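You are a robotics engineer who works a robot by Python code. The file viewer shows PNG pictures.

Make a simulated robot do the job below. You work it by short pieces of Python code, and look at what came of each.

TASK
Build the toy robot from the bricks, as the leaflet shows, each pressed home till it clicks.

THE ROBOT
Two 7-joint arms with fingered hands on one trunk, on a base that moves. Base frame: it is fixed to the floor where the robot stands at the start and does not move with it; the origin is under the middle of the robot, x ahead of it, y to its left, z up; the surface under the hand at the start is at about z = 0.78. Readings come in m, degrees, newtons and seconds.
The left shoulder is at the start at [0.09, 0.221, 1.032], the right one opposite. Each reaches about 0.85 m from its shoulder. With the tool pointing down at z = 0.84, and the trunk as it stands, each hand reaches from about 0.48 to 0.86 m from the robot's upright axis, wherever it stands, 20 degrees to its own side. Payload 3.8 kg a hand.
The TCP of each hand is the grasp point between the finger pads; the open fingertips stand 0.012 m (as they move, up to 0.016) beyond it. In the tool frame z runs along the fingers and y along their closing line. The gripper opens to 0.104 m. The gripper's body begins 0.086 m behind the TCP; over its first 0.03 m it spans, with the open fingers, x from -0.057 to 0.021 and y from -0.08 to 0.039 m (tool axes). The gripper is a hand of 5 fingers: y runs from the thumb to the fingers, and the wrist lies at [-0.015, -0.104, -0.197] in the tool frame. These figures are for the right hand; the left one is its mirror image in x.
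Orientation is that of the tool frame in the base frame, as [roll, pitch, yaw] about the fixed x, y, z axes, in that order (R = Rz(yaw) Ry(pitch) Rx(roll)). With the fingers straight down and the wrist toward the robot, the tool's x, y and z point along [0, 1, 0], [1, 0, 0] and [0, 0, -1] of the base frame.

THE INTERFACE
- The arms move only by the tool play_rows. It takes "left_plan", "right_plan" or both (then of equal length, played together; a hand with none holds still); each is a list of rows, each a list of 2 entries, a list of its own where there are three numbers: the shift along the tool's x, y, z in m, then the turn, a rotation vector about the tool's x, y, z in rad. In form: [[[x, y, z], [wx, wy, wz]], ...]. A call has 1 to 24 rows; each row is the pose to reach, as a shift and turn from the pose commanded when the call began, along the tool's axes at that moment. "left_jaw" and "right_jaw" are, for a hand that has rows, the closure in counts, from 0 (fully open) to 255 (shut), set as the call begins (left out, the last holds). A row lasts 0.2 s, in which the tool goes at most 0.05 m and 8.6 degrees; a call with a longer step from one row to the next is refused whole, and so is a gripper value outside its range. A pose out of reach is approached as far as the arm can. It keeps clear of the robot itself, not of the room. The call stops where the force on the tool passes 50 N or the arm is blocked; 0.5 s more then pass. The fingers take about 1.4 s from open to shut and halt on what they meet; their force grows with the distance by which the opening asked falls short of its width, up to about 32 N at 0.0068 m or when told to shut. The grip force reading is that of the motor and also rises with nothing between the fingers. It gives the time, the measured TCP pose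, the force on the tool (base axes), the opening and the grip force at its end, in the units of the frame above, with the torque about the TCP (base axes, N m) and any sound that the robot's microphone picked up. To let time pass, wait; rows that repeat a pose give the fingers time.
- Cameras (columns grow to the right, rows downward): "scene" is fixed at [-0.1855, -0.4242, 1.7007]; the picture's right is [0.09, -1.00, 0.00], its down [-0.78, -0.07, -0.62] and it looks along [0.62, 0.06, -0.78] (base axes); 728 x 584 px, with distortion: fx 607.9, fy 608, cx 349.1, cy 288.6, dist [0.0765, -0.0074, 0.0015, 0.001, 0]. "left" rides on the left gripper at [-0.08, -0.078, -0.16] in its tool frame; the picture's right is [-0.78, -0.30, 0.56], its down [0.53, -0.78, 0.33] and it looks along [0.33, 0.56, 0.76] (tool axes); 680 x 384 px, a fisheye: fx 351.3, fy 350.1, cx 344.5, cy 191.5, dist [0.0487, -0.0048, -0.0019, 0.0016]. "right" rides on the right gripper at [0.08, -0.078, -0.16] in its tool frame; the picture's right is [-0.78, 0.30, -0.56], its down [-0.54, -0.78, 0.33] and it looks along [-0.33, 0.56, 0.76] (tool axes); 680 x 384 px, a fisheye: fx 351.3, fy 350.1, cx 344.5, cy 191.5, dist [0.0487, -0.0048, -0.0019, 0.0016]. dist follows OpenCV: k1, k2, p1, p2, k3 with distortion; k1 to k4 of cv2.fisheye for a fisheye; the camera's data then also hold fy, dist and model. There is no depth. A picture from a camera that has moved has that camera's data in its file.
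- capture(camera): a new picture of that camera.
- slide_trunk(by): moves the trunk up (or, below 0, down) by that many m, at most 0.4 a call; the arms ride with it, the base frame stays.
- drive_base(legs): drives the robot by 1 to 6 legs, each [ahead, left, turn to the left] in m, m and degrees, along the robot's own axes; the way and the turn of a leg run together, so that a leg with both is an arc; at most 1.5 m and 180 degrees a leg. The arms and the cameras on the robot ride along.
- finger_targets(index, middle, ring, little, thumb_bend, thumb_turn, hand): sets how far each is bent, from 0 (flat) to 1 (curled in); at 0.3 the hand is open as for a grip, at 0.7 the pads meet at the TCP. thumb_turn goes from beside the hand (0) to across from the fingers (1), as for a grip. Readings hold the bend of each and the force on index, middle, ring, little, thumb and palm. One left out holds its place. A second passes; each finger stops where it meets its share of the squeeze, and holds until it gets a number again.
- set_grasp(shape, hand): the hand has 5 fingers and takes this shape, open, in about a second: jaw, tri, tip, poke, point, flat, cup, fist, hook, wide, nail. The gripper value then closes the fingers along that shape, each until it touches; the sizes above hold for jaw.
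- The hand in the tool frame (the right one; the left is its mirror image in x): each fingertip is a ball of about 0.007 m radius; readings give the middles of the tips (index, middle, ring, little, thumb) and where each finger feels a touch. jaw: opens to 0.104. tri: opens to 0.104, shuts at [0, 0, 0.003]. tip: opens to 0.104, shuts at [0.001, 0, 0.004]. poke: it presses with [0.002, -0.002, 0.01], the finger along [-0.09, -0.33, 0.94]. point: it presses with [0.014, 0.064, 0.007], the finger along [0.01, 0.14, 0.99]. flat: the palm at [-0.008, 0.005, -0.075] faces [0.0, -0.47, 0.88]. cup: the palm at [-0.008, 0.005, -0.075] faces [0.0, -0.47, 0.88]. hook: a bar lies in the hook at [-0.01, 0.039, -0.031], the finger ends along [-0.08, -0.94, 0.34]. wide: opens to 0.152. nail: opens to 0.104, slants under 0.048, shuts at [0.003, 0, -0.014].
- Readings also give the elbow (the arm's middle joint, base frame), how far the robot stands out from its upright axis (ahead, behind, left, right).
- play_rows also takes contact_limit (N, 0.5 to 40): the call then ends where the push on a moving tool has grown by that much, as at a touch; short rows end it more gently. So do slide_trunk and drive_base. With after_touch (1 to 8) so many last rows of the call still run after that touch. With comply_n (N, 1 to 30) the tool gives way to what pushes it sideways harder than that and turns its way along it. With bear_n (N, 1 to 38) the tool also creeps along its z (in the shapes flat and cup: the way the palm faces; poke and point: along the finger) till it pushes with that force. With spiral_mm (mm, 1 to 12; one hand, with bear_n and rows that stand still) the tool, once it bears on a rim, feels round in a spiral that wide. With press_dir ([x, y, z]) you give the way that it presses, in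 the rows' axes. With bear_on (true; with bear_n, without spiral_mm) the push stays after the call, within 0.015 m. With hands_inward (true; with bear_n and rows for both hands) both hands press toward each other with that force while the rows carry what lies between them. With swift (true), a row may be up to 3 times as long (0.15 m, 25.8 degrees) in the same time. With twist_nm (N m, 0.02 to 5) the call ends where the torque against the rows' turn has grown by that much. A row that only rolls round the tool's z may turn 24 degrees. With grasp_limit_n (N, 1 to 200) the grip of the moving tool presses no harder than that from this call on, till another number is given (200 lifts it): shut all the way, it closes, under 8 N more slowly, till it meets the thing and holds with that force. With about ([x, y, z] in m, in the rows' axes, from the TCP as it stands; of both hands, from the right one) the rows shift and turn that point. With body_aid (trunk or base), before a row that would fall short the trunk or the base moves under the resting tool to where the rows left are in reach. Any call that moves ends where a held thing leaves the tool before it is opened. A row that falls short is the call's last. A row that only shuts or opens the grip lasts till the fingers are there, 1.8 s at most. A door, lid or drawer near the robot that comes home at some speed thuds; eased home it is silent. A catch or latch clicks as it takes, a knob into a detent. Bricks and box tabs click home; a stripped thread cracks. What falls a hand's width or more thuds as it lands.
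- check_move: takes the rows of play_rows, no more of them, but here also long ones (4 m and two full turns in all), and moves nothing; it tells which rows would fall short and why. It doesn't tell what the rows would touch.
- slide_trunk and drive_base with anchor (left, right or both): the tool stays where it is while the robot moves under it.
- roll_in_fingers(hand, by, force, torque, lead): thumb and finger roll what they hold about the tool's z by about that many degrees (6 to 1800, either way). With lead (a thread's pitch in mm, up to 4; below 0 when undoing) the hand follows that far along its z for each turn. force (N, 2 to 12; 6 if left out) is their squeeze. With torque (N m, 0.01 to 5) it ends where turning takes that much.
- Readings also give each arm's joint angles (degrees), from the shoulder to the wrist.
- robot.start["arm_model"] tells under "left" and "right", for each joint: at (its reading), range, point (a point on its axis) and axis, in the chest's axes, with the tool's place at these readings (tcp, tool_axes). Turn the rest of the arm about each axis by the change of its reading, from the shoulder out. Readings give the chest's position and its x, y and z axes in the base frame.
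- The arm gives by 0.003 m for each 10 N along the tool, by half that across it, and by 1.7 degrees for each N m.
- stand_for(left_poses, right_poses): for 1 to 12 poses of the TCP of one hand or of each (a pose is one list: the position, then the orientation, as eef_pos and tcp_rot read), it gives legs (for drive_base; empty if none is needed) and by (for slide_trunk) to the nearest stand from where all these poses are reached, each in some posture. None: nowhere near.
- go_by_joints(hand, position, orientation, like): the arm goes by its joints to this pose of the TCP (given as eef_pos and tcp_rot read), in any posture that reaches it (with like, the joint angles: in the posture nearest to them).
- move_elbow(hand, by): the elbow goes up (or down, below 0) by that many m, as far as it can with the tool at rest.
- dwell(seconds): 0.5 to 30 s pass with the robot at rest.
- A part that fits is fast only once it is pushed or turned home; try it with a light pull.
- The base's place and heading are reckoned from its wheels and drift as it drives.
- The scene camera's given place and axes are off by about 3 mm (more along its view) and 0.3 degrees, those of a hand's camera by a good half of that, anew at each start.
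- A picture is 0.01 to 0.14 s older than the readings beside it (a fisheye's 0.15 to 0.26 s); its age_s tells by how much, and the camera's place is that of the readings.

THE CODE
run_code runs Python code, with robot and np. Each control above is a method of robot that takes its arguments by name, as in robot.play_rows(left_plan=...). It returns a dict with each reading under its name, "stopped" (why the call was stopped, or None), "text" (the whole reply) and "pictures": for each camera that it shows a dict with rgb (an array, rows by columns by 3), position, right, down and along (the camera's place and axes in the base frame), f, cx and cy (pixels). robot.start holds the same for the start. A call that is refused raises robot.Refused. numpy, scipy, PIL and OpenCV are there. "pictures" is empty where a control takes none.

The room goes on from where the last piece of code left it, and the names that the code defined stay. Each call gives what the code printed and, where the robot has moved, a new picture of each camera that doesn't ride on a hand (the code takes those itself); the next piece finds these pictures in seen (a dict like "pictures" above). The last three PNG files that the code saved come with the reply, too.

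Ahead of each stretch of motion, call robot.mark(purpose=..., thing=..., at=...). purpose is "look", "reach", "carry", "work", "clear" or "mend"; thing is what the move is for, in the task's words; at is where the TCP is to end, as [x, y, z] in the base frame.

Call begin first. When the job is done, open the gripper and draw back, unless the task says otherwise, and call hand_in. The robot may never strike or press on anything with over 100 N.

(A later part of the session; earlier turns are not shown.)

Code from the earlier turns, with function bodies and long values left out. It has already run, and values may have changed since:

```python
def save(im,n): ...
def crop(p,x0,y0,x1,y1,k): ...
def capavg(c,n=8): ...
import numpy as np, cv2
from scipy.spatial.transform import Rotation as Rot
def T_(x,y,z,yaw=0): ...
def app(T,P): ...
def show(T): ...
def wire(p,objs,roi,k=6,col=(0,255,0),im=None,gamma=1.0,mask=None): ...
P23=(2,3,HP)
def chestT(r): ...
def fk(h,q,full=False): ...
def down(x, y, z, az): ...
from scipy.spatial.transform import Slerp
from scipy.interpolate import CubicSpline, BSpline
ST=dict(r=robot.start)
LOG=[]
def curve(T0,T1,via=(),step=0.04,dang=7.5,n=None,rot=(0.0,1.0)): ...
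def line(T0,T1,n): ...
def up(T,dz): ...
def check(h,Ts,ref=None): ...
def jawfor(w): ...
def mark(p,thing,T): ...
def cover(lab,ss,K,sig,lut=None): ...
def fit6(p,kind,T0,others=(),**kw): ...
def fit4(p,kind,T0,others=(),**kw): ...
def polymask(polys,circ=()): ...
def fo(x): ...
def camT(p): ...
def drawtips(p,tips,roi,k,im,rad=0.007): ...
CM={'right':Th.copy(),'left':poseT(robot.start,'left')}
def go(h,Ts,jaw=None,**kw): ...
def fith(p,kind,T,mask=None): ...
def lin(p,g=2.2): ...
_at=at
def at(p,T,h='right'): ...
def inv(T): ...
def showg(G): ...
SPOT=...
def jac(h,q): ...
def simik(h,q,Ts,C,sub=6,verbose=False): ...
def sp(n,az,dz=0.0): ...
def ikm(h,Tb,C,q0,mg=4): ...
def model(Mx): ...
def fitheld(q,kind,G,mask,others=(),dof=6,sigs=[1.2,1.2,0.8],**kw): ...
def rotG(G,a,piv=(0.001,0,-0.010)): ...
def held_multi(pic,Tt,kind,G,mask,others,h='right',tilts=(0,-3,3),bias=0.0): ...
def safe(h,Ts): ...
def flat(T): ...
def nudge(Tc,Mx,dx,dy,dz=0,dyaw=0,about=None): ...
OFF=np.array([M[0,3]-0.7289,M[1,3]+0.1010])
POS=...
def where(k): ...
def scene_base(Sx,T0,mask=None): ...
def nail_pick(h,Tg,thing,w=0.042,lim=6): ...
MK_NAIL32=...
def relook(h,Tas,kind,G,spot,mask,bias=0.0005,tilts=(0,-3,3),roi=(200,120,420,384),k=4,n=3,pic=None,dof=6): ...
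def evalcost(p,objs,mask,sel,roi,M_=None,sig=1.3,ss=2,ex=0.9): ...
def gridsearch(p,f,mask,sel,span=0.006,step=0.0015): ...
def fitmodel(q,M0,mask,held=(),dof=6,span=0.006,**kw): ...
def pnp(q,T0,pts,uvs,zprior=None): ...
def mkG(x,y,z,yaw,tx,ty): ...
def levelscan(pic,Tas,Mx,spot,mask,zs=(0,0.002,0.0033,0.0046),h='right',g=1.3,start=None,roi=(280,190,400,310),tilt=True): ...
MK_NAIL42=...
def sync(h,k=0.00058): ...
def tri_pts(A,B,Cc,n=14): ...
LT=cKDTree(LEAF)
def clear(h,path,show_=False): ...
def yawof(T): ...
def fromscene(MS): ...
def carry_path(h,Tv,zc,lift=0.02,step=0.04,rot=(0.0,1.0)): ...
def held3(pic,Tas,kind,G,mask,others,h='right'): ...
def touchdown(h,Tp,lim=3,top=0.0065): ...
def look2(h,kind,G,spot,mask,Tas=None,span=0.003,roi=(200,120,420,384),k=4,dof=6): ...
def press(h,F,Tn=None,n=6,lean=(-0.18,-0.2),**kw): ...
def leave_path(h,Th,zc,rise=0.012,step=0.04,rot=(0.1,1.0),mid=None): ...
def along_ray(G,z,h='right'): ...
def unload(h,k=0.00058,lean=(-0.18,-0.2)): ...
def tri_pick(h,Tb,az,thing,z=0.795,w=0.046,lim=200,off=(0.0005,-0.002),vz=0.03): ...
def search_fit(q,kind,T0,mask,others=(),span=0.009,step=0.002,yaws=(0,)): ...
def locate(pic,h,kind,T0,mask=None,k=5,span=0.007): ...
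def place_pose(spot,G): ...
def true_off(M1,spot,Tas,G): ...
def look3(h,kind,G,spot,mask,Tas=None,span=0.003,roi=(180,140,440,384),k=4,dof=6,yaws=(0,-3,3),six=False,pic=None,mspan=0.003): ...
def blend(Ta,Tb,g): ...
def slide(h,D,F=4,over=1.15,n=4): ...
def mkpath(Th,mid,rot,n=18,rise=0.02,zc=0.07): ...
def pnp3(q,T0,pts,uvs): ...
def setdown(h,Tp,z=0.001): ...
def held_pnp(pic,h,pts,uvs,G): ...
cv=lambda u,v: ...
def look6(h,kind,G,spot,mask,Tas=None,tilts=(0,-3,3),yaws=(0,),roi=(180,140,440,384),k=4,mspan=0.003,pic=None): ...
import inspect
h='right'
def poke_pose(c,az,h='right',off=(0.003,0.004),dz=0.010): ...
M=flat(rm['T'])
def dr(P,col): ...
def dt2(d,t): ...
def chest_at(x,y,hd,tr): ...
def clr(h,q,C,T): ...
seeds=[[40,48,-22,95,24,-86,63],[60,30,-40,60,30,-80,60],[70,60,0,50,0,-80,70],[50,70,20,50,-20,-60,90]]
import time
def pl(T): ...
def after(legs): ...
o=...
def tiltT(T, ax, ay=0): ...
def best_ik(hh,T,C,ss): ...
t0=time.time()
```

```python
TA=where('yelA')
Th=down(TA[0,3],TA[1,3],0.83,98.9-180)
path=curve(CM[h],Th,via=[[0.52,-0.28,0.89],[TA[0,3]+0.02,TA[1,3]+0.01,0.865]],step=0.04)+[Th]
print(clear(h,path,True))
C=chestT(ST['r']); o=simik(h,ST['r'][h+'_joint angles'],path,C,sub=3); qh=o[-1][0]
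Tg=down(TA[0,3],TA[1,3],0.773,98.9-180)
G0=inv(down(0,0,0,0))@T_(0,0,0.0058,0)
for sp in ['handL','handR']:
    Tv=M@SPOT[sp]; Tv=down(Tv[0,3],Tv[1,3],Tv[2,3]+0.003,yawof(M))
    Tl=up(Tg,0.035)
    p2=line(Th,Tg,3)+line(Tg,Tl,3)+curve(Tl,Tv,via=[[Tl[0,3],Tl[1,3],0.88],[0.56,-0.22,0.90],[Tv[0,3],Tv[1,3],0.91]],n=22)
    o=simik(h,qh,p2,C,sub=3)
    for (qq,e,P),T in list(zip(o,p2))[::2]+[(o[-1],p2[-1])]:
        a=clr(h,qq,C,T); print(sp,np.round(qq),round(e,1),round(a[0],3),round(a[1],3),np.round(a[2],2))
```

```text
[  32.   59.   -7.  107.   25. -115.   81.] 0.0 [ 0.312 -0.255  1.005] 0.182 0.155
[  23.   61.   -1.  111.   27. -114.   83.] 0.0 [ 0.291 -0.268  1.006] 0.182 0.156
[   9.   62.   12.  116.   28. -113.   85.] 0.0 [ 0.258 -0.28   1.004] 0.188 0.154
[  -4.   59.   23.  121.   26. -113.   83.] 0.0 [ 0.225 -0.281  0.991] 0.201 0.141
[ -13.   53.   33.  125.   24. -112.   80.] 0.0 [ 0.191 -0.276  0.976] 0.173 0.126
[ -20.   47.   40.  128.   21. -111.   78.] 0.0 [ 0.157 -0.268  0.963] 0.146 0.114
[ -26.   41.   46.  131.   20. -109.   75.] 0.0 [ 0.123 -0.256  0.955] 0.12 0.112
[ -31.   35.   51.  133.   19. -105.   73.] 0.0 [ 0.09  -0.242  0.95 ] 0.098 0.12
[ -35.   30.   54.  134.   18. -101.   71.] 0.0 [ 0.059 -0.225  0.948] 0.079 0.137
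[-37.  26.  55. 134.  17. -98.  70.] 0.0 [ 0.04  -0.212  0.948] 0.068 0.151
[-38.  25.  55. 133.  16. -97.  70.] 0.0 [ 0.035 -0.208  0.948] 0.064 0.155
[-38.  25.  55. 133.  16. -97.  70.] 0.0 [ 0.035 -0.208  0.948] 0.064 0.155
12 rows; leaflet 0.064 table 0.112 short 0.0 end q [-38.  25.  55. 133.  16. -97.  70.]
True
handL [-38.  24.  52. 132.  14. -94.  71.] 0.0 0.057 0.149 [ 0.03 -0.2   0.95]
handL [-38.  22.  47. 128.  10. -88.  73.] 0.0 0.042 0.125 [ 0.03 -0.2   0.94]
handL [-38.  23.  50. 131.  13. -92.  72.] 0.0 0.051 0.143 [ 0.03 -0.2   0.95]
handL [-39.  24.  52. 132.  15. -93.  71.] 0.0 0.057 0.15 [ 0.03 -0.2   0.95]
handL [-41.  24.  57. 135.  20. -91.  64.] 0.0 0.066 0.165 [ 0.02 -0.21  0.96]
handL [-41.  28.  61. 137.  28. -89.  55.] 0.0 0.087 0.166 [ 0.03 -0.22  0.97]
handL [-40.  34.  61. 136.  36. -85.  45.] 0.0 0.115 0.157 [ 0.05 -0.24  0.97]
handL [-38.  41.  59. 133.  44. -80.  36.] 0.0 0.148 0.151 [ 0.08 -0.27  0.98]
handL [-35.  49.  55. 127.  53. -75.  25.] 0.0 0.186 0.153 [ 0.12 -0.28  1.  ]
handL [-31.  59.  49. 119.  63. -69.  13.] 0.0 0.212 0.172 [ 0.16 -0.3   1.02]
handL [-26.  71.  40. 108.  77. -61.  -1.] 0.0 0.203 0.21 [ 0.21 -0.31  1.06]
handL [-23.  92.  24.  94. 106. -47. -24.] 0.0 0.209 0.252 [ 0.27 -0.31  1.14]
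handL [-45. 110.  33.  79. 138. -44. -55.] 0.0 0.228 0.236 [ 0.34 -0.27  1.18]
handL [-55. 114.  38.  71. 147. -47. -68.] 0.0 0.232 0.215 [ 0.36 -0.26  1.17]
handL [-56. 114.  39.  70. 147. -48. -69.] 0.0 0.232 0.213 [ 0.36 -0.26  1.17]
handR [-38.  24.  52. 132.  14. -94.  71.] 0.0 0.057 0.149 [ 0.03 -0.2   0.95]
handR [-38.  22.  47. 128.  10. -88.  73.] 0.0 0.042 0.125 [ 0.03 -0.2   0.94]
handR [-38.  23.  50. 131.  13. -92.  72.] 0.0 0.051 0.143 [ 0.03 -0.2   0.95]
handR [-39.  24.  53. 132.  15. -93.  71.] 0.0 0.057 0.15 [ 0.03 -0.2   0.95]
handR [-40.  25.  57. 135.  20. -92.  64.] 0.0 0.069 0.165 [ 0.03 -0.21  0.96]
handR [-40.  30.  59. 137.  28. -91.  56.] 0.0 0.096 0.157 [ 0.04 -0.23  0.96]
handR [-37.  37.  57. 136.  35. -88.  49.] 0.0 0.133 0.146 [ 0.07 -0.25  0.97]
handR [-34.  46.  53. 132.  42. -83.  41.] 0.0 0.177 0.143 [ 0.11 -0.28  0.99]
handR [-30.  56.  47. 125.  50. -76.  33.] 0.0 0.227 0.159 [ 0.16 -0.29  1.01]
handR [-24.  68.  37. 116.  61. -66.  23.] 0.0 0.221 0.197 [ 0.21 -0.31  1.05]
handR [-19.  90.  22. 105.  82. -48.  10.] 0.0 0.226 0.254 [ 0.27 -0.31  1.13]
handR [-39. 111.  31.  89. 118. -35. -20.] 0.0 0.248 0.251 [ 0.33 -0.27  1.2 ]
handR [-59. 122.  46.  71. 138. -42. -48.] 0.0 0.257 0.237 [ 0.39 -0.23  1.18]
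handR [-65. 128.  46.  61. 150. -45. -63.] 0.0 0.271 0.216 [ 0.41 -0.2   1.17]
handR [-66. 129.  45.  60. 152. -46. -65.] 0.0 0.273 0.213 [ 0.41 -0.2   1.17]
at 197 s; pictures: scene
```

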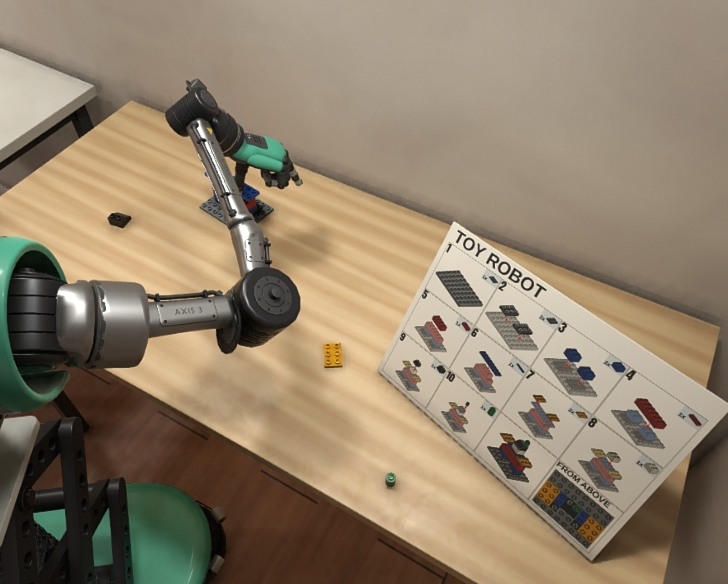

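```python
for l in LOG:
    if 'right_tcp_rot' in l and abs(l['right_tcp_rot'][2]-146)<12 and l['right_eef_pos'][2]<0.79: print(l['right_eef_pos'],l['right_tcp_rot'],l['right_joint angles'],l['right_elbow']); 
sp='handL'
Tv=M@SPOT[sp]; Tv=down(Tv[0,3],Tv[1,3],Tv[2,3]+0.003,yawof(M))
for rot in [(0.3,1.0),(0.5,1.0)]:
    p2=line(Th,Tg,3)+line(Tg,Tl,3)+curve(Tl,Tv,via=[[Tl[0,3],Tl[1,3],0.88],[0.56,-0.22,0.90],[Tv[0,3],Tv[1,3],0.91]],n=30,rot=rot)
    o=simik(h,qh,p2,C,sub=3)
    for (qq,e,P),T in list(zip(o,p2))[12::3]+[(o[-1],p2[-1])]:
        a=clr(h,qq,C,T); print(rot,np.round(qq),round(e,1),round(a[0],3),round(a[1],3),np.round(a[2],2))
def swivel(hh,T,C,q0,n=14,stp=8):
    out=[]
    q,e=ikm(hh,T,C,q0,mg=1)
    for sgn in (-1,1):
        qq=q.copy(); prev=None; lst=[]
        for i in range(n):
            J=jac(hh,qq)[1]; v=np.linalg.svd(J)[2][-1]
            if prev is None: v=v*sgn
            elif v@prev<0: v=-v
            prev=v; qq,e=ikm(hh,T,C,qq+stp*v*2,mg=1); lst.append((qq.copy(),e))
        out=out+lst if sgn==1 else lst[::-1]+[(q,e)]
    return out
for qq,e in swivel(h,Tv,C,[50,70,-40,70,60,-60,-10],n=8):
    a=clr(h,qq,C,Tv); print(np.round(qq),round(e,1),round(a[0],3),round(a[1],3),np.round(a[2],2))
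```

```text
[0.6769, -0.2848, 0.7795] [-180.0, 0.1, 139.3] [-65.2, 131.8, 64.0, 65.0, 132.2, -47.1, -50.1] [0.3012, -0.4225, 1.0545]
[0.6789, -0.2853, 0.7733] [179.8, 0.2, 139.2] [-66.2, 132.0, 64.2, 64.5, 132.6, -46.4, -50.8] [0.3067, -0.4205, 1.0539]
[0.6785, -0.285, 0.7732] [179.8, 0.2, 139.2] [-66.2, 132.0, 64.2, 64.6, 132.6, -46.4, -50.8] [0.3067, -0.4205, 1.0539]
[0.7222, -0.1367, 0.7887] [-178.1, -5.9, 144.5] [-54.8, 106.6, 57.6, 74.4, 131.5, -58.7, -54.4] [0.3723, -0.268, 1.0509]
[0.7225, -0.1357, 0.7845] [179.7, -6.4, 142.3] [-55.4, 104.9, 57.6, 75.8, 132.9, -55.7, -54.0] [0.3677, -0.2719, 1.0508]
[0.7212, -0.1382, 0.7832] [179.5, -6.3, 142.3] [-52.7, 105.2, 53.8, 75.9, 134.3, -55.1, -54.8] [0.3637, -0.2731, 1.0506]
[0.7209, -0.138, 0.7818] [179.4, -6.1, 142.1] [-53.1, 105.2, 53.8, 75.8, 134.8, -54.6, -55.3] [0.3641, -0.2719, 1.0542]
[0.7576, -0.0808, 0.7852] [179.8, -10.5, 141.6] [-56.3, 118.2, 52.3, 66.6, 144.7, -54.5, -53.7] [0.4164, -0.2338, 1.0663]
(0.3, 1.0) [ -32.   33.   53.  135.   18. -107.   73.] 0.0 0.095 0.126 [ 0.08 -0.23  0.95]
(0.3, 1.0) [ -24.   42.   44.  132.   19. -115.   80.] 0.0 0.132 0.108 [ 0.13 -0.26  0.95]
(0.3, 1.0) [ -23.   46.   43.  132.   26. -103.   67.] 0.0 0.167 0.117 [ 0.14 -0.27  0.97]
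(0.3, 1.0) [-22.  51.  41. 128.  36. -90.  49.] 0.0 0.206 0.129 [ 0.16 -0.28  0.98]
(0.3, 1.0) [-17.  59.  37. 119.  50. -77.  29.] 0.0 0.221 0.152 [ 0.19 -0.29  1.  ]
(0.3, 1.0) [ -7.  71.  23. 105.  71. -64.   5.] 0.0 0.205 0.196 [ 0.24 -0.3   1.05]
(0.3, 1.0) [ 32.  68. -12.  86.  86. -67. -28.] 0.0 0.185 0.191 [ 0.3  -0.28  1.04]
(0.3, 1.0) [ 43.  59. -18.  73.  87. -75. -49.] 0.0 0.187 0.171 [ 0.34 -0.25  1.02]
(0.3, 1.0) [ 44.  58. -18.  70.  87. -76. -53.] 0.0 0.188 0.169 [ 0.34 -0.24  1.02]
(0.5, 1.0) [ -32.   33.   53.  135.   18. -107.   73.] 0.0 0.095 0.126 [ 0.08 -0.23  0.95]
(0.5, 1.0) [ -24.   42.   44.  132.   19. -115.   80.] 0.0 0.132 0.108 [ 0.13 -0.26  0.95]
(0.5, 1.0) [ -22.   60.   36.  127.   31. -115.   97.] 0.0 0.174 0.16 [ 0.18 -0.3   1.01]
(0.5, 1.0) [ -15.   69.   26.  123.   36. -108.   95.] 0.0 0.214 0.189 [ 0.22 -0.3   1.04]
(0.5, 1.0) [-18.  69.  30. 121.  41. -86.  65.] 0.0 0.217 0.193 [ 0.22 -0.31  1.04]
(0.5, 1.0) [-14.  76.  25. 110.  61. -63.  31.] 0.0 0.214 0.222 [ 0.24 -0.31  1.07]
(0.5, 1.0) [-30. 105.  22.  90. 117. -37. -25.] 0.0 0.229 0.243 [ 0.31 -0.29  1.18]
(0.5, 1.0) [-54. 112.  39.  73. 143. -46. -63.] 0.0 0.23 0.219 [ 0.35 -0.26  1.17]
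(0.5, 1.0) [-57. 114.  41.  70. 146. -48. -68.] 0.0 0.231 0.213 [ 0.36 -0.26  1.17]
[ 117.   69. -130.   70.  140.  -50.  -66.] 0.1 0.226 0.213 [ 0.36 -0.26  1.16]
[ 109.   70. -119.   70.  134.  -52.  -63.] 0.1 0.221 0.213 [ 0.35 -0.27  1.14]
[ 101.   72. -107.   70.  128.  -54.  -61.] 0.0 0.215 0.213 [ 0.35 -0.27  1.13]
[ 92.  72. -95.  70. 123. -56. -59.] 0.0 0.209 0.213 [ 0.35 -0.27  1.12]
[ 83.  72. -82.  70. 119. -58. -57.] 0.0 0.204 0.213 [ 0.34 -0.27  1.11]
[ 74.  71. -70.  70. 114. -60. -56.] 0.0 0.2 0.213 [ 0.34 -0.27  1.09]
[ 66.  70. -58.  70. 109. -63. -55.] 0.1 0.196 0.213 [ 0.34 -0.27  1.08]
[ 58.  68. -46.  71. 104. -66. -54.] 0.1 0.192 0.213 [ 0.34 -0.26  1.07]
[ 51.  64. -34.  70.  98. -70. -53.] 0.1 0.189 0.198 [ 0.34 -0.26  1.05]
[ 46.  60. -23.  71.  90. -74. -53.] 0.1 0.188 0.177 [ 0.34 -0.25  1.03]
[ 42.  54. -12.  71.  82. -80. -53.] 0.1 0.19 0.155 [ 0.34 -0.23  1.01]
[ 41.  48.  -3.  71.  73. -85. -54.] 0.1 0.198 0.135 [ 0.35 -0.21  0.98]
[ 41.  41.   6.  71.  64. -91. -56.] 0.1 0.211 0.117 [ 0.36 -0.19  0.97]
[ 43.  34.  14.  70.  54. -96. -60.] 0.1 0.23 0.105 [ 0.36 -0.16  0.95]
[  45.   27.   22.   70.   44. -101.  -64.] 0.1 0.253 0.098 [ 0.38 -0.14  0.95]
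[  49.   21.   30.   70.   33. -105.  -69.] 0.1 0.273 0.098 [ 0.39 -0.11  0.95]
[  53.   16.   37.   70.   23. -108.  -74.] 0.1 0.273 0.103 [ 0.4  -0.08  0.95]
at 197 s; pictures: none, as the robot has not moved
```

```python
def jpath(hh,q0,q1,C,n=12,pr=True):
    res=[]
    for s in np.linspace(0,1,n+1):
        qq=np.array(q0)*(1-s)+np.array(q1)*s; T=C@fk(hh,qq); a=clr(hh,qq,C,T); res.append((T,a))
        if pr: print(np.round(T[:3,3],3),np.round(Rot.from_matrix(T[:3,:3]).as_euler('xyz',degrees=True)),round(a[0],3),round(a[1],3))
    return res
q0,_=ikm(h,up(Tg,0.07),C,[-38,25,55,133,16,-97,70])
for qs in ([46,60,-23,71,90,-74,-53],[41,48,-3,71,73,-85,-54]):
    q1,_=ikm(h,up(Tv,0.03),C,qs); print(np.round(q0),np.round(q1)); jpath(h,q0,q1,C)
```

```text
[-38.  25.  57. 134.  18. -99.  69.] [ 48.  61. -23.  72.  90. -77. -50.]
[ 0.383 -0.35   0.843] [180.  -0.   9.] 0.07 0.153
[ 0.426 -0.31   0.814] [-171.    1.   23.] 0.081 0.121
[ 0.465 -0.268  0.795] [-165.   -1.   37.] 0.118 0.094
[ 0.501 -0.228  0.786] [-161.   -4.   52.] 0.165 0.075
[ 0.533 -0.192  0.784] [-159.   -7.   66.] 0.206 0.066
[ 0.561 -0.162  0.788] [-160.  -10.   80.] 0.208 0.069
[ 0.586 -0.138  0.795] [-161.  -12.   93.] 0.2 0.077
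[ 0.609 -0.121  0.805] [-164.  -13.  105.] 0.191 0.09
[ 0.631 -0.111  0.817] [-167.  -12.  116.] 0.186 0.105
[ 0.652 -0.108  0.832] [-171.  -11.  126.] 0.184 0.123
[ 0.673 -0.113  0.849] [-174.   -8.  135.] 0.185 0.144
[ 0.693 -0.125  0.868] [-177.   -4.  141.] 0.186 0.165
[ 0.713 -0.144  0.89 ] [180.   0. 147.] 0.189 0.187
[-38.  25.  57. 134.  18. -99.  69.] [ 44.  49.  -3.  72.  74. -88. -52.]
[ 0.383 -0.35   0.843] [180.  -0.   9.] 0.07 0.153
[ 0.415 -0.322  0.816] [-172.    2.   20.] 0.071 0.123
[ 0.447 -0.293  0.798] [-166.    1.   32.] 0.092 0.097
[ 0.479 -0.264  0.787] [-161.   -1.   45.] 0.126 0.076
[ 0.51  -0.237  0.782] [-159.   -4.   58.] 0.164 0.061
[ 0.539 -0.212  0.783] [-158.   -7.   70.] 0.188 0.056
[ 0.567 -0.19   0.789] [-160.   -9.   83.] 0.198 0.059
[ 0.594 -0.172  0.799] [-162.  -11.   95.] 0.202 0.067
[ 0.62  -0.159  0.812] [-165.  -11.  107.] 0.196 0.077
[ 0.645 -0.149  0.827] [-169.  -10.  119.] 0.193 0.091
[ 0.669 -0.143  0.846] [-173.   -8.  129.] 0.193 0.107
[ 0.691 -0.142  0.867] [-177.   -5.  138.] 0.195 0.125
[ 0.713 -0.144  0.89 ] [180.   0. 147.] 0.198 0.144
at 197 s; pictures: none, as the robot has not moved
```

```python
q0,_=ikm(h,up(Tg,0.035),C,[-38,23,50,131,13,-92,72]); Tl=up(Tg,0.035); Tv2=up(Tv,0.004)
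def steps(T0,path):
    Ts=[T0]+path; d=[np.linalg.norm(a[:3,3]-b[:3,3]) for a,b in zip(Ts,Ts[1:])]; an=[np.degrees(Rot.from_matrix(a[:3,:3].T@b[:3,:3]).magnitude()) for a,b in zip(Ts,Ts[1:])]
    return round(max(d),3),round(max(an),1)
for v1 in [(0.40,-0.33,0.845),(0.42,-0.30,0.83)]:
  for v2 in [(0.56,-0.22,0.86),(0.56,-0.12,0.86),(0.62,-0.25,0.86)]:
    for rot in [(0,1),(0.15,1)]:
        p2=curve(Tl,Tv2,via=[v1,v2,[Tv[0,3]-0.02,Tv[1,3]-0.01,0.905]],n=23,rot=rot)
        o=simik(h,q0,p2,C,sub=3); Q=np.array([a[0] for a in o])
        print(v1,v2,rot,steps(Tl,p2),'max j2',Q[:,1].max().round(),'min j6',Q[:,5].min().round(),np.round(Q[-1]),round(max(a[1] for a in o),1))
```

```text
(0.4, -0.33, 0.845) (0.56, -0.22, 0.86) (0, 1) (np.float64(0.022), np.float64(7.5)) max j2 115.0 min j6 -93.0 [-54. 115.  36.  71. 149. -48. -70.] 0.0
(0.4, -0.33, 0.845) (0.56, -0.22, 0.86) (0.15, 1) (np.float64(0.022), np.float64(8.8)) max j2 84.0 min j6 -104.0 [ 45.  59. -21.  71.  89. -76. -52.] 0.1
(0.4, -0.33, 0.845) (0.56, -0.12, 0.86) (0, 1) (np.float64(0.023), np.float64(7.5)) max j2 114.0 min j6 -93.0 [-54. 114.  37.  71. 148. -48. -69.] 0.0
(0.4, -0.33, 0.845) (0.56, -0.12, 0.86) (0.15, 1) (np.float64(0.023), np.float64(8.8)) max j2 85.0 min j6 -105.0 [ 46.  59. -21.  71.  89. -75. -52.] 0.2
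(0.4, -0.33, 0.845) (0.62, -0.25, 0.86) (0, 1) (np.float64(0.022), np.float64(7.5)) max j2 115.0 min j6 -93.0 [-54. 115.  36.  71. 149. -48. -70.] 0.0
(0.4, -0.33, 0.845) (0.62, -0.25, 0.86) (0.15, 1) (np.float64(0.022), np.float64(8.8)) max j2 81.0 min j6 -104.0 [ 45.  59. -21.  71.  89. -76. -52.] 0.0
(0.42, -0.3, 0.83) (0.56, -0.22, 0.86) (0, 1) (np.float64(0.022), np.float64(7.5)) max j2 115.0 min j6 -93.0 [-54. 115.  36.  71. 149. -48. -70.] 0.0
(0.42, -0.3, 0.83) (0.56, -0.22, 0.86) (0.15, 1) (np.float64(0.022), np.float64(8.8)) max j2 84.0 min j6 -103.0 [ 45.  59. -21.  71.  89. -76. -52.] 0.0
(0.42, -0.3, 0.83) (0.56, -0.12, 0.86) (0, 1) (np.float64(0.023), np.float64(7.5)) max j2 114.0 min j6 -93.0 [-54. 114.  37.  71. 148. -48. -69.] 0.0
(0.42, -0.3, 0.83) (0.56, -0.12, 0.86) (0.15, 1) (np.float64(0.023), np.float64(8.8)) max j2 84.0 min j6 -104.0 [ 45.  59. -21.  71.  89. -75. -52.] 0.1
(0.42, -0.3, 0.83) (0.62, -0.25, 0.86) (0, 1) (np.float64(0.022), np.float64(7.5)) max j2 115.0 min j6 -93.0 [-54. 115.  36.  71. 149. -48. -70.] 0.0
(0.42, -0.3, 0.83) (0.62, -0.25, 0.86) (0.15, 1) (np.float64(0.022), np.float64(8.8)) max j2 81.0 min j6 -103.0 [ 45.  59. -20.  71.  89. -76. -52.] 0.0
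at 197 s; pictures: none, as the robot has not moved
```

```python
def curve2(T0,T1,via=(),n=20,pos=(0,1),rot=(0,1),a=0.2,ar=0.08):
    cp=np.array([T0[:3,3],*via,T1[:3,3]],float); k=min(3,len(cp)-1)
    kn=np.r_[[0]*k,np.linspace(0,1,len(cp)-k+1),[1]*k]; u=np.linspace(0,1,400); P=BSpline(kn,cp,k)(u)
    s=np.r_[0,np.cumsum(np.linalg.norm(np.diff(P,axis=0),axis=1))]; Ls=max(s[-1],1e-9)
    sl=Slerp([0,1],Rot.from_matrix([T0[:3,:3],T1[:3,:3]]))
    def ease(t,a):
        t=np.clip(t,0,1); vm=1/(1-a); return np.where(t<a,vm*t**2/(2*a),np.where(t>1-a,1-vm*(1-t)**2/(2*a),vm*(t-a/2)))
    out=[]
    for t in np.arange(1,n+1)/n:
        x=float(ease((t-pos[0])/(pos[1]-pos[0]),a)); y=float(np.clip(ease((t-rot[0])/(rot[1]-rot[0]),ar),0,1))
        T=np.eye(4); T[:3,3]=[np.interp(x*Ls,s,P[:,i]) for i in range(3)]; T[:3,:3]=sl(y).as_matrix(); out.append(T)
    return out
Th=down(TA[0,3],TA[1,3]+0.003,0.825,98.9-180)
path=curve(CM[h],Th,via=[[0.52,-0.28,0.89],[TA[0,3]+0.02,TA[1,3]+0.015,0.86]],step=0.04)+[Th]
mark('reach','yellow 2x3 plate',Th)
if clear(h,path):
    r=go(h,path,jaw=jawfor(0.042))
    pic=capavg(h,3); T3,T4=locate(pic,h,P23,TA,MK_NAIL42,span=0.009)
    save(crop(pic,0,0,680,384,2),'b.png'); print(r[h+'_joint angles'])
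```

```text
12 rows; leaflet 0.065 table 0.112 short 0.0 end q [-39.  25.  54. 134.  16. -96.  71.]
t=199.7 stop=None right: pos [ 381.2 -347.1  821.8] rot [-179.8, -0.5, 8.6] F [-0.2, 0.7, -0.4] M [0.01, -0.04, 0.0] open 0.0414 grip 0.1 ff [0.1, 0.0, 0.1, 0.0, 0.1, 0.0]
   > right joints allow a turn about the tool's z of: [80.0, -250.0]
3dof pos [ 383.15 -350.84  780.  ] rpy [ 0.    0.   98.63] 6.0 | 4dof pos [ 383.89 -349.56  782.79] rpy [ 0.    0.   98.58]
[-41.5, 25.5, 54.0, 133.8, 17.5, -94.5, 74.3]
at 200 s; pictures: scene, a.png, b.png
```

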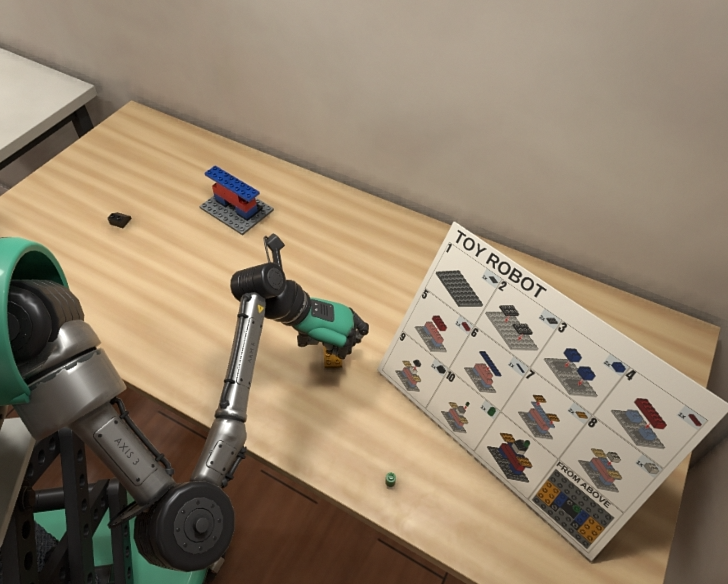

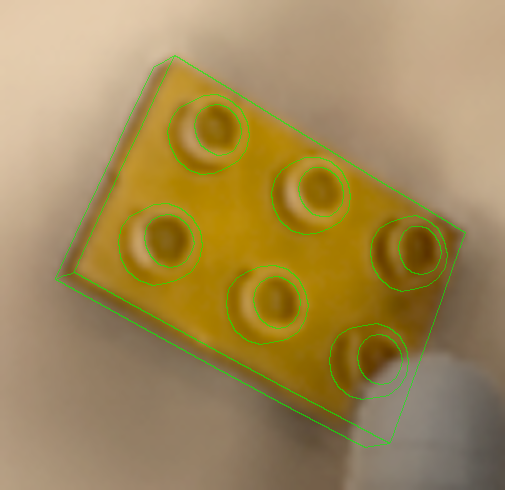

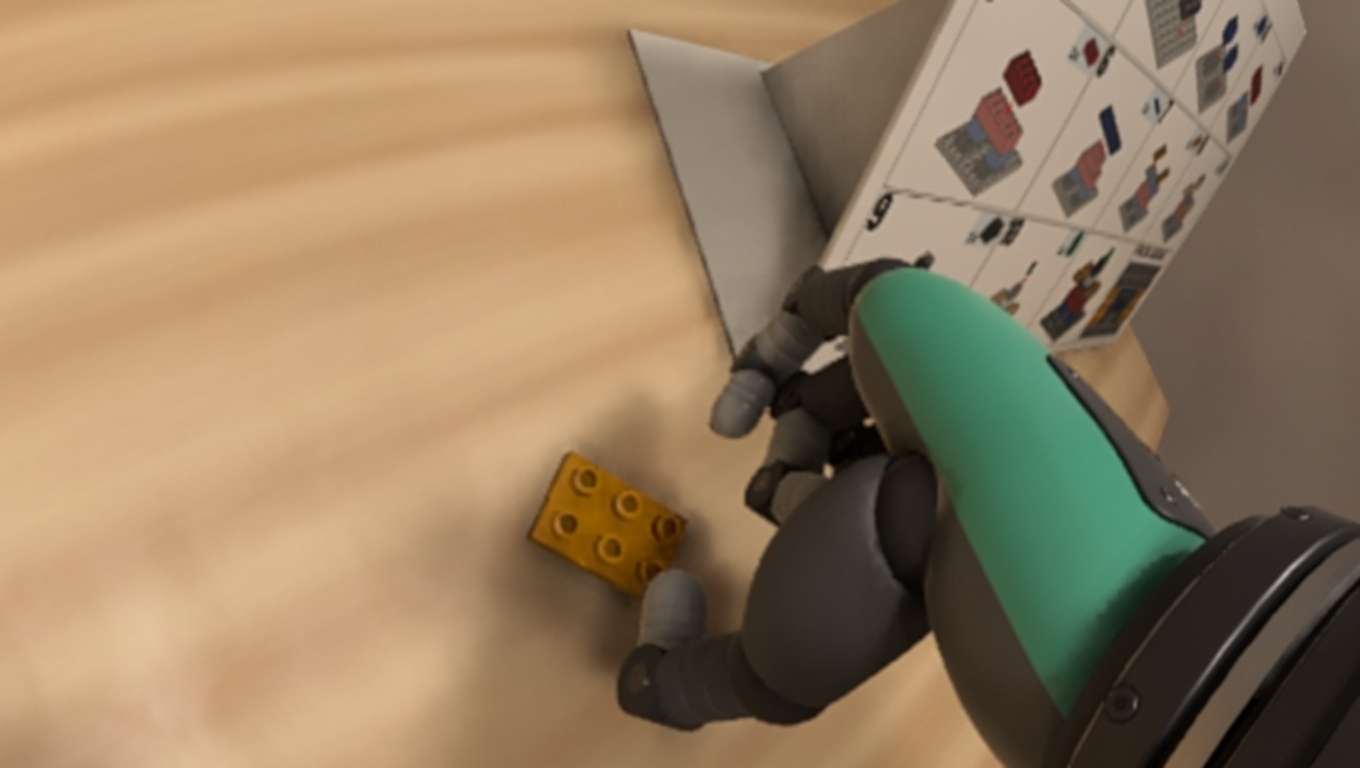

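```python
CM[h][2,3]-=0.003
Tg=down(T4[0,3],T4[1,3],0.778,yawof(T4)-180)@T_(0.006,0,0)
mark('reach','yellow 2x3 plate',up(Tg,-0.005))
r=go(h,curve(CM[h],Tg,via=[Tg[:3,3]+[0,0,0.02]],n=5))
if r['stopped'] is None and abs(r[h+'_wrist_force'][2])<2.5:
    r=go(h,[up(Tg,-0.0015),up(Tg,-0.003),up(Tg,-0.0035),up(Tg,-0.0035)],bear_n=3); print(r.get(h+'_touch'))
    CM[h]=Tg.copy(); CM[h][2,3]=0.7715
    if r[h+'_eef_pos'][2]>0.777 or r[h+'_wrist_force'][2]<1.2: print('not on the table?')
    else:
        r=go(h,[CM[h]]*2,jaw=255,bear_n=3,grasp_limit_n=6); print(r.get(h+'_touch'),r[h+'_fingertips'])
        sync(h); print(show(CM[h]))
        pic=capavg(h,2); save(crop(pic,240,150,440,330,5),'a.png')
```

```text
t=201.2 stop=None right: pos [ 389.9 -349.1  776.6] rot [-179.9, -0.4, 8.6] F [-0.9, 0.7, -0.3] M [0.01, 0.05, 0.02] open 0.0414 grip 0.1 ff [0.0, 0.0, 0.1, 0.0, 0.0, 0.0]
   > right joints allow a turn about the tool's z of: [30.0, -250.0]
t=202.5 stop=None right: pos [ 390.5 -347.6  773.4] rot [180.0, -0.7, 8.7] F [-0.4, 0.4, 3.5] M [-0.02, -0.02, 0.0] open 0.0423 grip 0.1 ff [2.5, 0.2, 0.0, 0.1, 0.7, 0.0]
   > right joints allow a turn about the tool's z of: [80.0, -250.0]
   !! commanded pose uncertain
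[[0.0056, 0.0252, -0.0072], None, None, None, [-0.0019, -0.0227, -0.007]]
t=203.4 stop=None right: pos [ 390.1 -348.1  773.5] rot [180.0, -0.6, 8.6] F [1.5, -1.1, 3.4] M [0.0, -0.02, -0.02] open 0.0286 grip 5.5 ff [5.4, 0.0, 0.0, 0.0, 2.0, 0.1]
   > right joints allow a turn about the tool's z of: [80.0, -250.0]
   !! commanded pose uncertain
[[0.0053, 0.0148, -0.0086], None, None, None, [0.0017, -0.0173, -0.0128]] [[0.0018, 0.0201, -0.0136], [-0.0094, -0.0036, -0.0476], [-0.0251, -0.0073, -0.0559], [-0.036, -0.0084, -0.0612], [0.0021, -0.023, -0.0152]]
pos [ 389.83 -348.66  771.53] rpy [180.     0.     8.58]
at 203 s; pictures: scene, a.png
```

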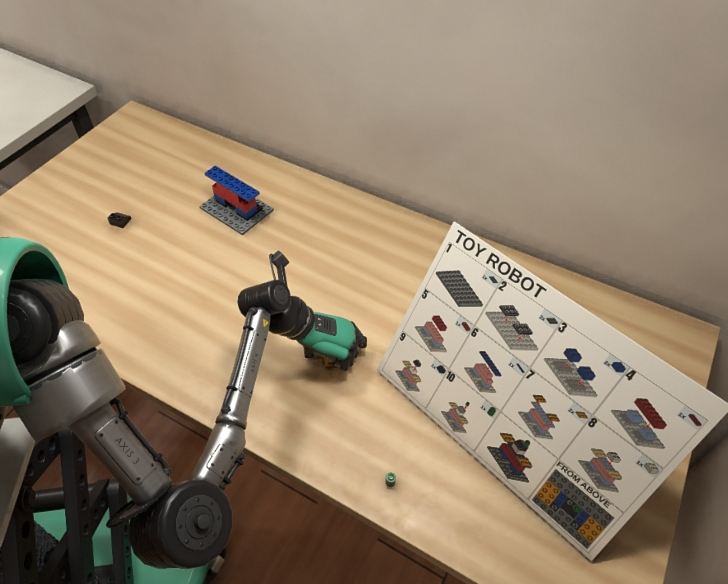

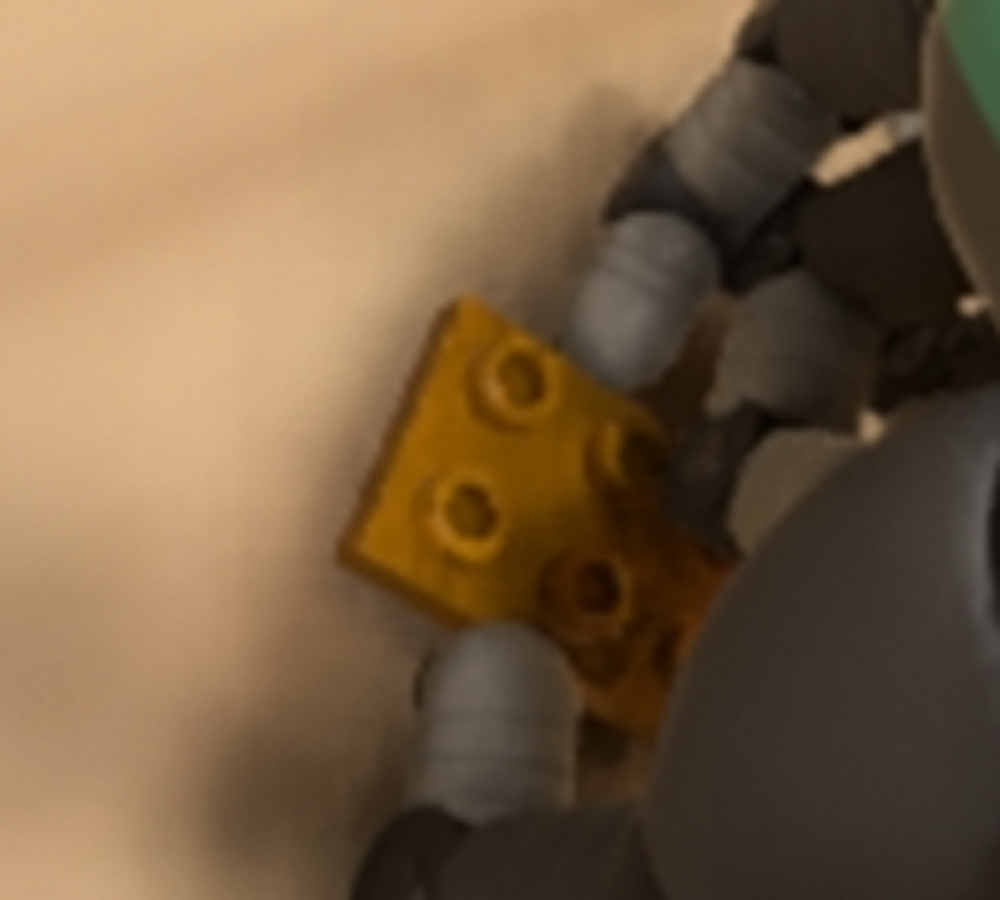

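```python
for l in LOG:
    if l.get('right_shape')=='nail' and l['right_grip_force']>3: print(l['right_eef_pos'],l['right_opening'],l['right_finger forces'],l['right_touch'][0],l['right_touch'][4],l['right_fingertips'][0],l['right_fingertips'][4])
o=robot.capture(camera='right'); print(o.keys()); print(o['text'][:1500])
```

```text
[0.6785, -0.285, 0.7732] 0.0288 [3.7, 0.0, 0.0, 0.0, 2.2, 0.0] [0.0039, 0.015, -0.01] [0.0027, -0.0175, -0.0116] [0.0021, 0.0204, -0.0145] [0.0021, -0.0235, -0.0157]
[0.6768, -0.2858, 0.7967] 0.0262 [5.4, 0.1, 0.1, 0.1, 5.4, 0.0] [0.0007, 0.0151, -0.0097] [-0.0004, -0.0159, -0.0096] [0.0028, 0.0203, -0.014] [0.0024, -0.0219, -0.0143]
[0.7106, -0.1744, 0.8114] 0.0262 [5.5, 0.1, 0.0, 0.1, 5.4, 0.0] [-0.0009, 0.0149, -0.0101] [-0.0007, -0.0158, -0.0082] [0.0028, 0.0203, -0.014] [0.0024, -0.0219, -0.0143]
[0.7098, -0.1713, 0.8101] 0.0268 [5.9, 0.0, 0.1, 0.0, 5.8, 0.0] [-0.0007, 0.0152, -0.0091] [0.0007, -0.0172, -0.0094] [0.0028, 0.0203, -0.014] [0.0025, -0.0217, -0.0141]
[0.7222, -0.1367, 0.7887] 0.0258 [5.4, 0.1, 0.0, 0.1, 5.4, 0.0] [0.0016, 0.0151, -0.0101] [0.0008, -0.0152, -0.0089] [0.0024, 0.0199, -0.0133] [0.0035, -0.0221, -0.0153]
[0.7225, -0.1357, 0.7845] 0.0263 [6.3, 0.1, 0.1, 0.0, 6.3, 0.1] [0.0016, 0.0148, -0.0103] [0.0004, -0.0161, -0.0091] [0.0024, 0.0199, -0.0133] [0.0035, -0.0221, -0.0153]
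[0.7212, -0.1382, 0.7832] 0.0263 [6.5, 0.0, 0.0, 0.0, 6.5, 0.1] [0.0003, 0.0147, -0.0098] [0.0, -0.0152, -0.0088] [0.0024, 0.0199, -0.0133] [0.0035, -0.0221, -0.0153]
[0.7209, -0.138, 0.7818] 0.027 [11.4, 0.0, 0.0, 0.0, 10.0, 0.0] [0.0021, 0.0176, -0.0099] [0.0005, -0.0165, -0.0089] [0.0033, 0.02, -0.0143] [0.0035, -0.0221, -0.0153]
[0.4236, -0.2269, 0.7727] 0.0295 [3.7, 0.1, 0.0, 0.0, 1.6, 0.0] [0.0052, 0.0167, -0.0093] [0.0013, -0.0193, -0.0111] [0.0028, 0.0201, -0.0144] [0.0019, -0.0238, -0.0149]
[0.7583, -0.0793, 0.7933] 0.0255 [5.5, 0.1, 0.0, 0.1, 5.7, 0.0] [-0.0026, 0.0148, -0.0087] [0.0004, -0.0176, -0.0067] [0.0025, 0.019, -0.0145] [0.0035, -0.0222, -0.014]
[0.7576, -0.0808, 0.7852] 0.0259 [6.1, 0.0, 0.0, 0.0, 6.6, 0.0] [-0.0012, 0.0136, -0.0088] [0.0004, -0.0167, -0.0079] [0.0025, 0.019, -0.0145] [0.0035, -0.0222, -0.014]
[0.7291, 0.0857, 0.7745] 0.0288 [4.8, 0.1, 0.0, 0.0, 2.0, 0.0] [0.0047, 0.0148, -0.009] [0.0024, -0.0174, -0.0131] [0.0021, 0.0198, -0.0138] [0.0025, -0.0247, -0.0146]
[0.7301, 0.0836, 0.8124] 0.0264 [6.2, 0.0, 0.0, 0.0, 6.1, 0.0] [0.0001, 0.0148, -0.0101] [-0.0004, -0.0157, -0.0093] [0.0021, 0.0198, -0.0138] [0.0022, -0.0217, -0.0151]
[0.7323, -0.0987, 0.8565] 0.0259 [5.7, 0.0, 0.0, 0.1, 5.9, 0.1] [-0.001, 0.0145, -0.0082] [-0.0012, -0.0167, -0.0083] [0.0021, 0.0198, -0.0138] [0.0022, -0.0221, -0.0137]
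[0.7352, -0.0976, 0.8493] 0.0263 [6.3, 0.0, 0.1, 0.0, 6.4, 0.0] [0.0005, 0.0147, -0.0094] [-0.0007, -0.0174, -0.0089] [0.0021, 0.0198, -0.0138] [0.0022, -0.0221, -0.0137]
[0.7332, -0.0977, 0.8486] 0.0262 [6.7, 0.0, 0.1, 0.1, 7.4, 0.1] [-0.0017, 0.0154, -0.0094] [-0.0009, -0.0172, -0.0091] [0.0021, 0.0198, -0.0138] [0.0022, -0.0221, -0.0137]
[0.3901, -0.3481, 0.7735] 0.0286 [5.4, 0.0, 0.0, 0.0, 2.0, 0.1] [0.0053, 0.0148, -0.0086] [0.0017, -0.0173, -0.0128] [0.0018, 0.0201, -0.0136] [0.0021, -0.023, -0.0152]
dict_keys(['stopped', 'text', 'taken', 'pictures'])
taken
at 203 s; pictures: none, as the robot has not moved
```

```python
Tv=M@SPOT['handL']
mark('carry','yellow 2x3 plate',Tv)
r=go(h,[up(CM[h],z) for z in (0.004,0.012,0.02,0.028,0.035,0.035)])
print(r[h+'_touch'])
pic=capavg(h,3)
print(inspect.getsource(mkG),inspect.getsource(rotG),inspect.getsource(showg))
save(crop(pic,240,150,440,330,5),'b.png')
```

```text
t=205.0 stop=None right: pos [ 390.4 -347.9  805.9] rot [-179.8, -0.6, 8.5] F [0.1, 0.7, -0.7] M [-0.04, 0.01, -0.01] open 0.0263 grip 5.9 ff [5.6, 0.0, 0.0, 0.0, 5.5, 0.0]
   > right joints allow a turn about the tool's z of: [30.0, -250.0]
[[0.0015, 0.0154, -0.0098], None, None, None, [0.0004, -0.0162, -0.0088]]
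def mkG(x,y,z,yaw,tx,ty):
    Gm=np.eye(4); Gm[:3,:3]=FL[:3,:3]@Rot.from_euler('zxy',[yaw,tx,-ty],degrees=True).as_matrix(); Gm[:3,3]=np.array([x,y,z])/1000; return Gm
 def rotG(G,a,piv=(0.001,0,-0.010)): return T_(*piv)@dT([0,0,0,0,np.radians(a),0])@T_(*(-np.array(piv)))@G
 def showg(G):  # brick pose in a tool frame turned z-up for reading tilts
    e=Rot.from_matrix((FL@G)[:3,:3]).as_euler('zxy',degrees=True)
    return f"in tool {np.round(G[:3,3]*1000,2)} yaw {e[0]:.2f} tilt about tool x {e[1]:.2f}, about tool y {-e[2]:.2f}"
at 205 s; pictures: scene, b.png
```

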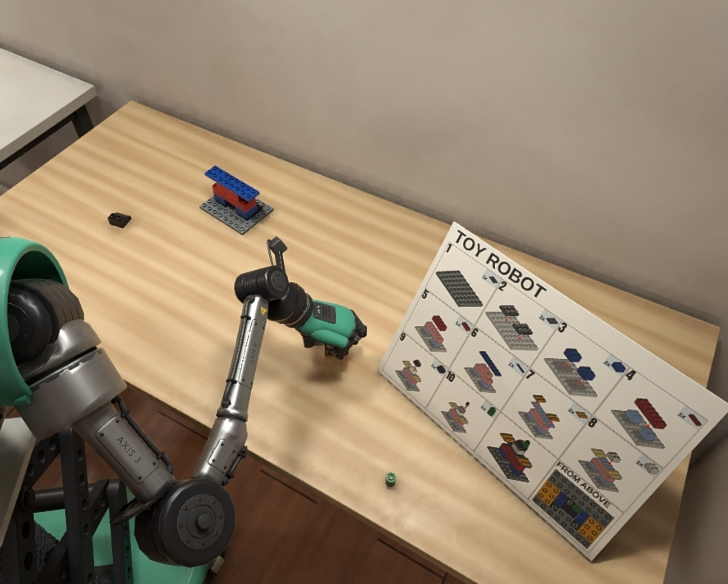

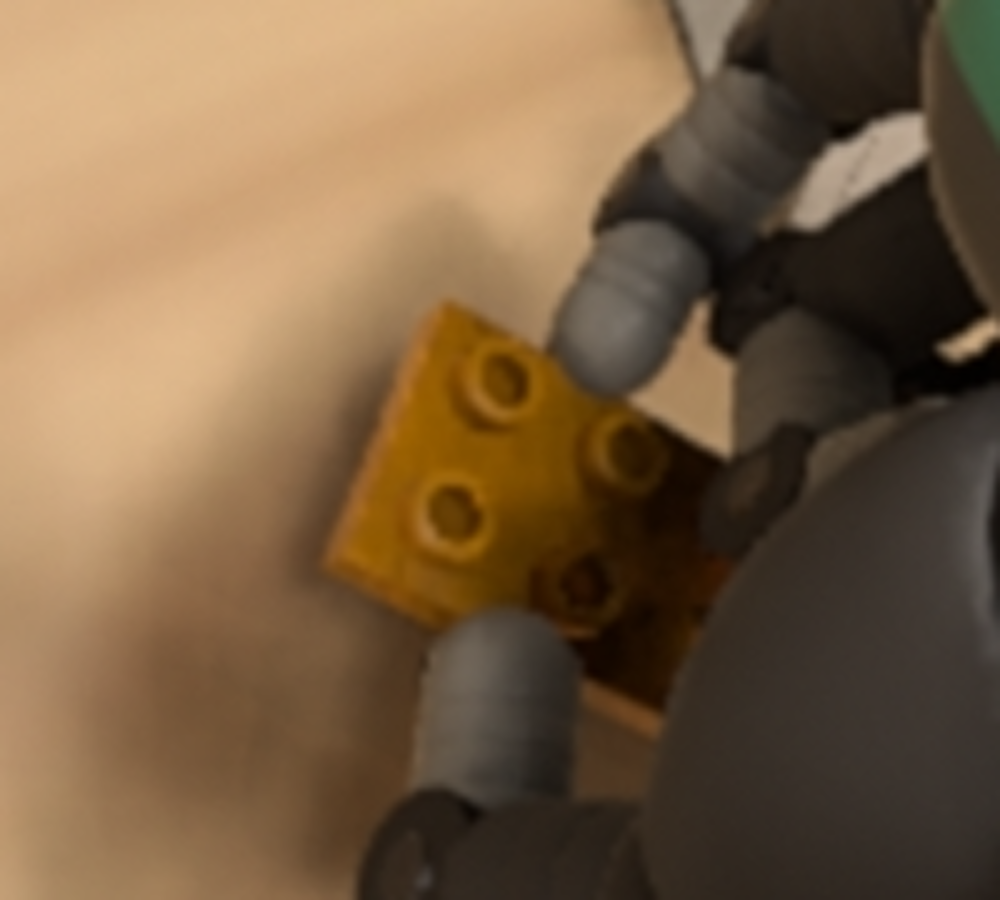

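```python
G=T_(-0.006,0.001,0)@inv(down(0,0,0,0))@T_(0,0,0.0058,0); print(showg(G))
G=held_multi(pic,CM[h],P23,G,MK_NAIL32,[],tilts=(0,-4,-8,4))
q=at(pic,CM[h],h); save(wire(q,[(P23,CM[h]@G)],(280,190,400,310),8,gamma=0.5),'a.png')
for g in (1.0,1.6,2.6):
    rr=fitheld(lin(_at(pic,CM[h],h),g),P23,G,MK_NAIL32,others=[]); print(g,showg(rr['G']),round(rr['cost'],3))
```

```text
in tool [-6.   1.  -5.8] yaw -90.00 tilt about tool x 0.00, about tool y -0.00
  g1.3 in tool [-6.11  2.75 -4.68] yaw -90.87 tilt about tool x -1.37, about tool y -7.23 1.419
  g2.2 in tool [-5.03  1.42 -6.93] yaw -90.74 tilt about tool x -0.69, about tool y -7.13 0.955
1.0 in tool [-6.33  2.77 -4.63] yaw -91.15 tilt about tool x -1.14, about tool y -7.85 1.611
1.6 in tool [-5.49  2.01 -6.04] yaw -90.81 tilt about tool x -1.05, about tool y -7.31 1.273
2.6 in tool [-4.62  0.92 -7.83] yaw -90.82 tilt about tool x -0.63, about tool y -7.17 0.771
at 205 s; pictures: a.png
```

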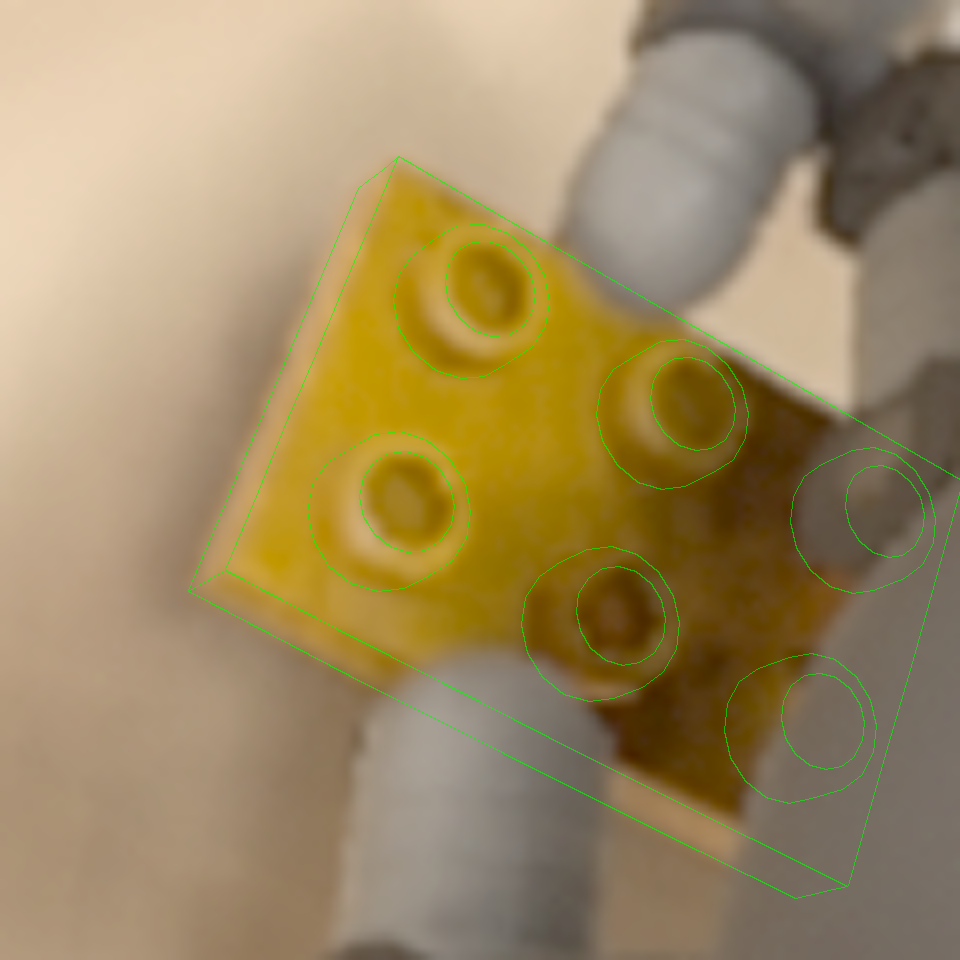

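```python
Tp=place_pose('handL',G); Tv=up(Tp,0.009); print(show(Tv))
T0=CM[h]
best=None
for pos,rot in [((0,0.9),(0.12,0.95)),((0,0.8),(0.2,1)),((0,0.95),(0.15,0.97))]:
    path=curve2(T0,Tv,via=[(0.40,-0.34,0.85),(0.60,-0.25,0.88),[Tv[0,3]-0.03,Tv[1,3]-0.02,0.915],[Tv[0,3],Tv[1,3],0.90]],n=23,pos=pos,rot=rot)+[Tv]
    o=simik(h,ST['r'][h+'_joint angles'],path,chestT(ST['r']),sub=3); Q=np.array([a[0] for a in o])
    print(pos,rot,steps(T0,path),'max j2',Q[:,1].max().round(),'min j6',Q[:,5].min().round(),np.round(Q[-1]),round(max(a[1] for a in o),1))
    print([np.round((inv(M)@T)[:3,3]*1000).astype(int).tolist() for T in path[-10:]])
```

```text
pos [ 707.77 -142.27  859.33] rpy [-179.31   -7.13  147.19]
(0, 0.9) (0.12, 0.95) (np.float64(0.026), np.float64(7.9)) max j2 117.0 min j6 -99.0 [-63. 117.  44.  63. 151. -57. -69.] 0.0
[[-110, 15, 123], [-85, 9, 125], [-62, 2, 119], [-52, -1, 102], [-49, -2, 88], [-49, -2, 80], [-49, -2, 79], [-49, -2, 79], [-49, -2, 79], [-49, -2, 79]]
(0, 0.8) (0.2, 1) (np.float64(0.03), np.float64(8.2)) max j2 71.0 min j6 -108.0 [ 49.  53. -17.  63.  85. -85. -53.] 0.0
[[-64, 3, 120], [-52, -1, 102], [-49, -2, 87], [-49, -2, 79], [-49, -2, 79], [-49, -2, 79], [-49, -2, 79], [-49, -2, 79], [-49, -2, 79], [-49, -2, 79]]
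(0, 0.95) (0.15, 0.97) (np.float64(0.025), np.float64(8.0)) max j2 117.0 min j6 -101.0 [-62. 117.  43.  63. 152. -57. -70.] 0.0
[[-130, 19, 119], [-106, 14, 123], [-82, 8, 125], [-61, 2, 118], [-52, -1, 102], [-49, -2, 89], [-49, -2, 81], [-49, -2, 79], [-49, -2, 79], [-49, -2, 79]]
at 205 s; pictures: none, as the robot has not moved
```

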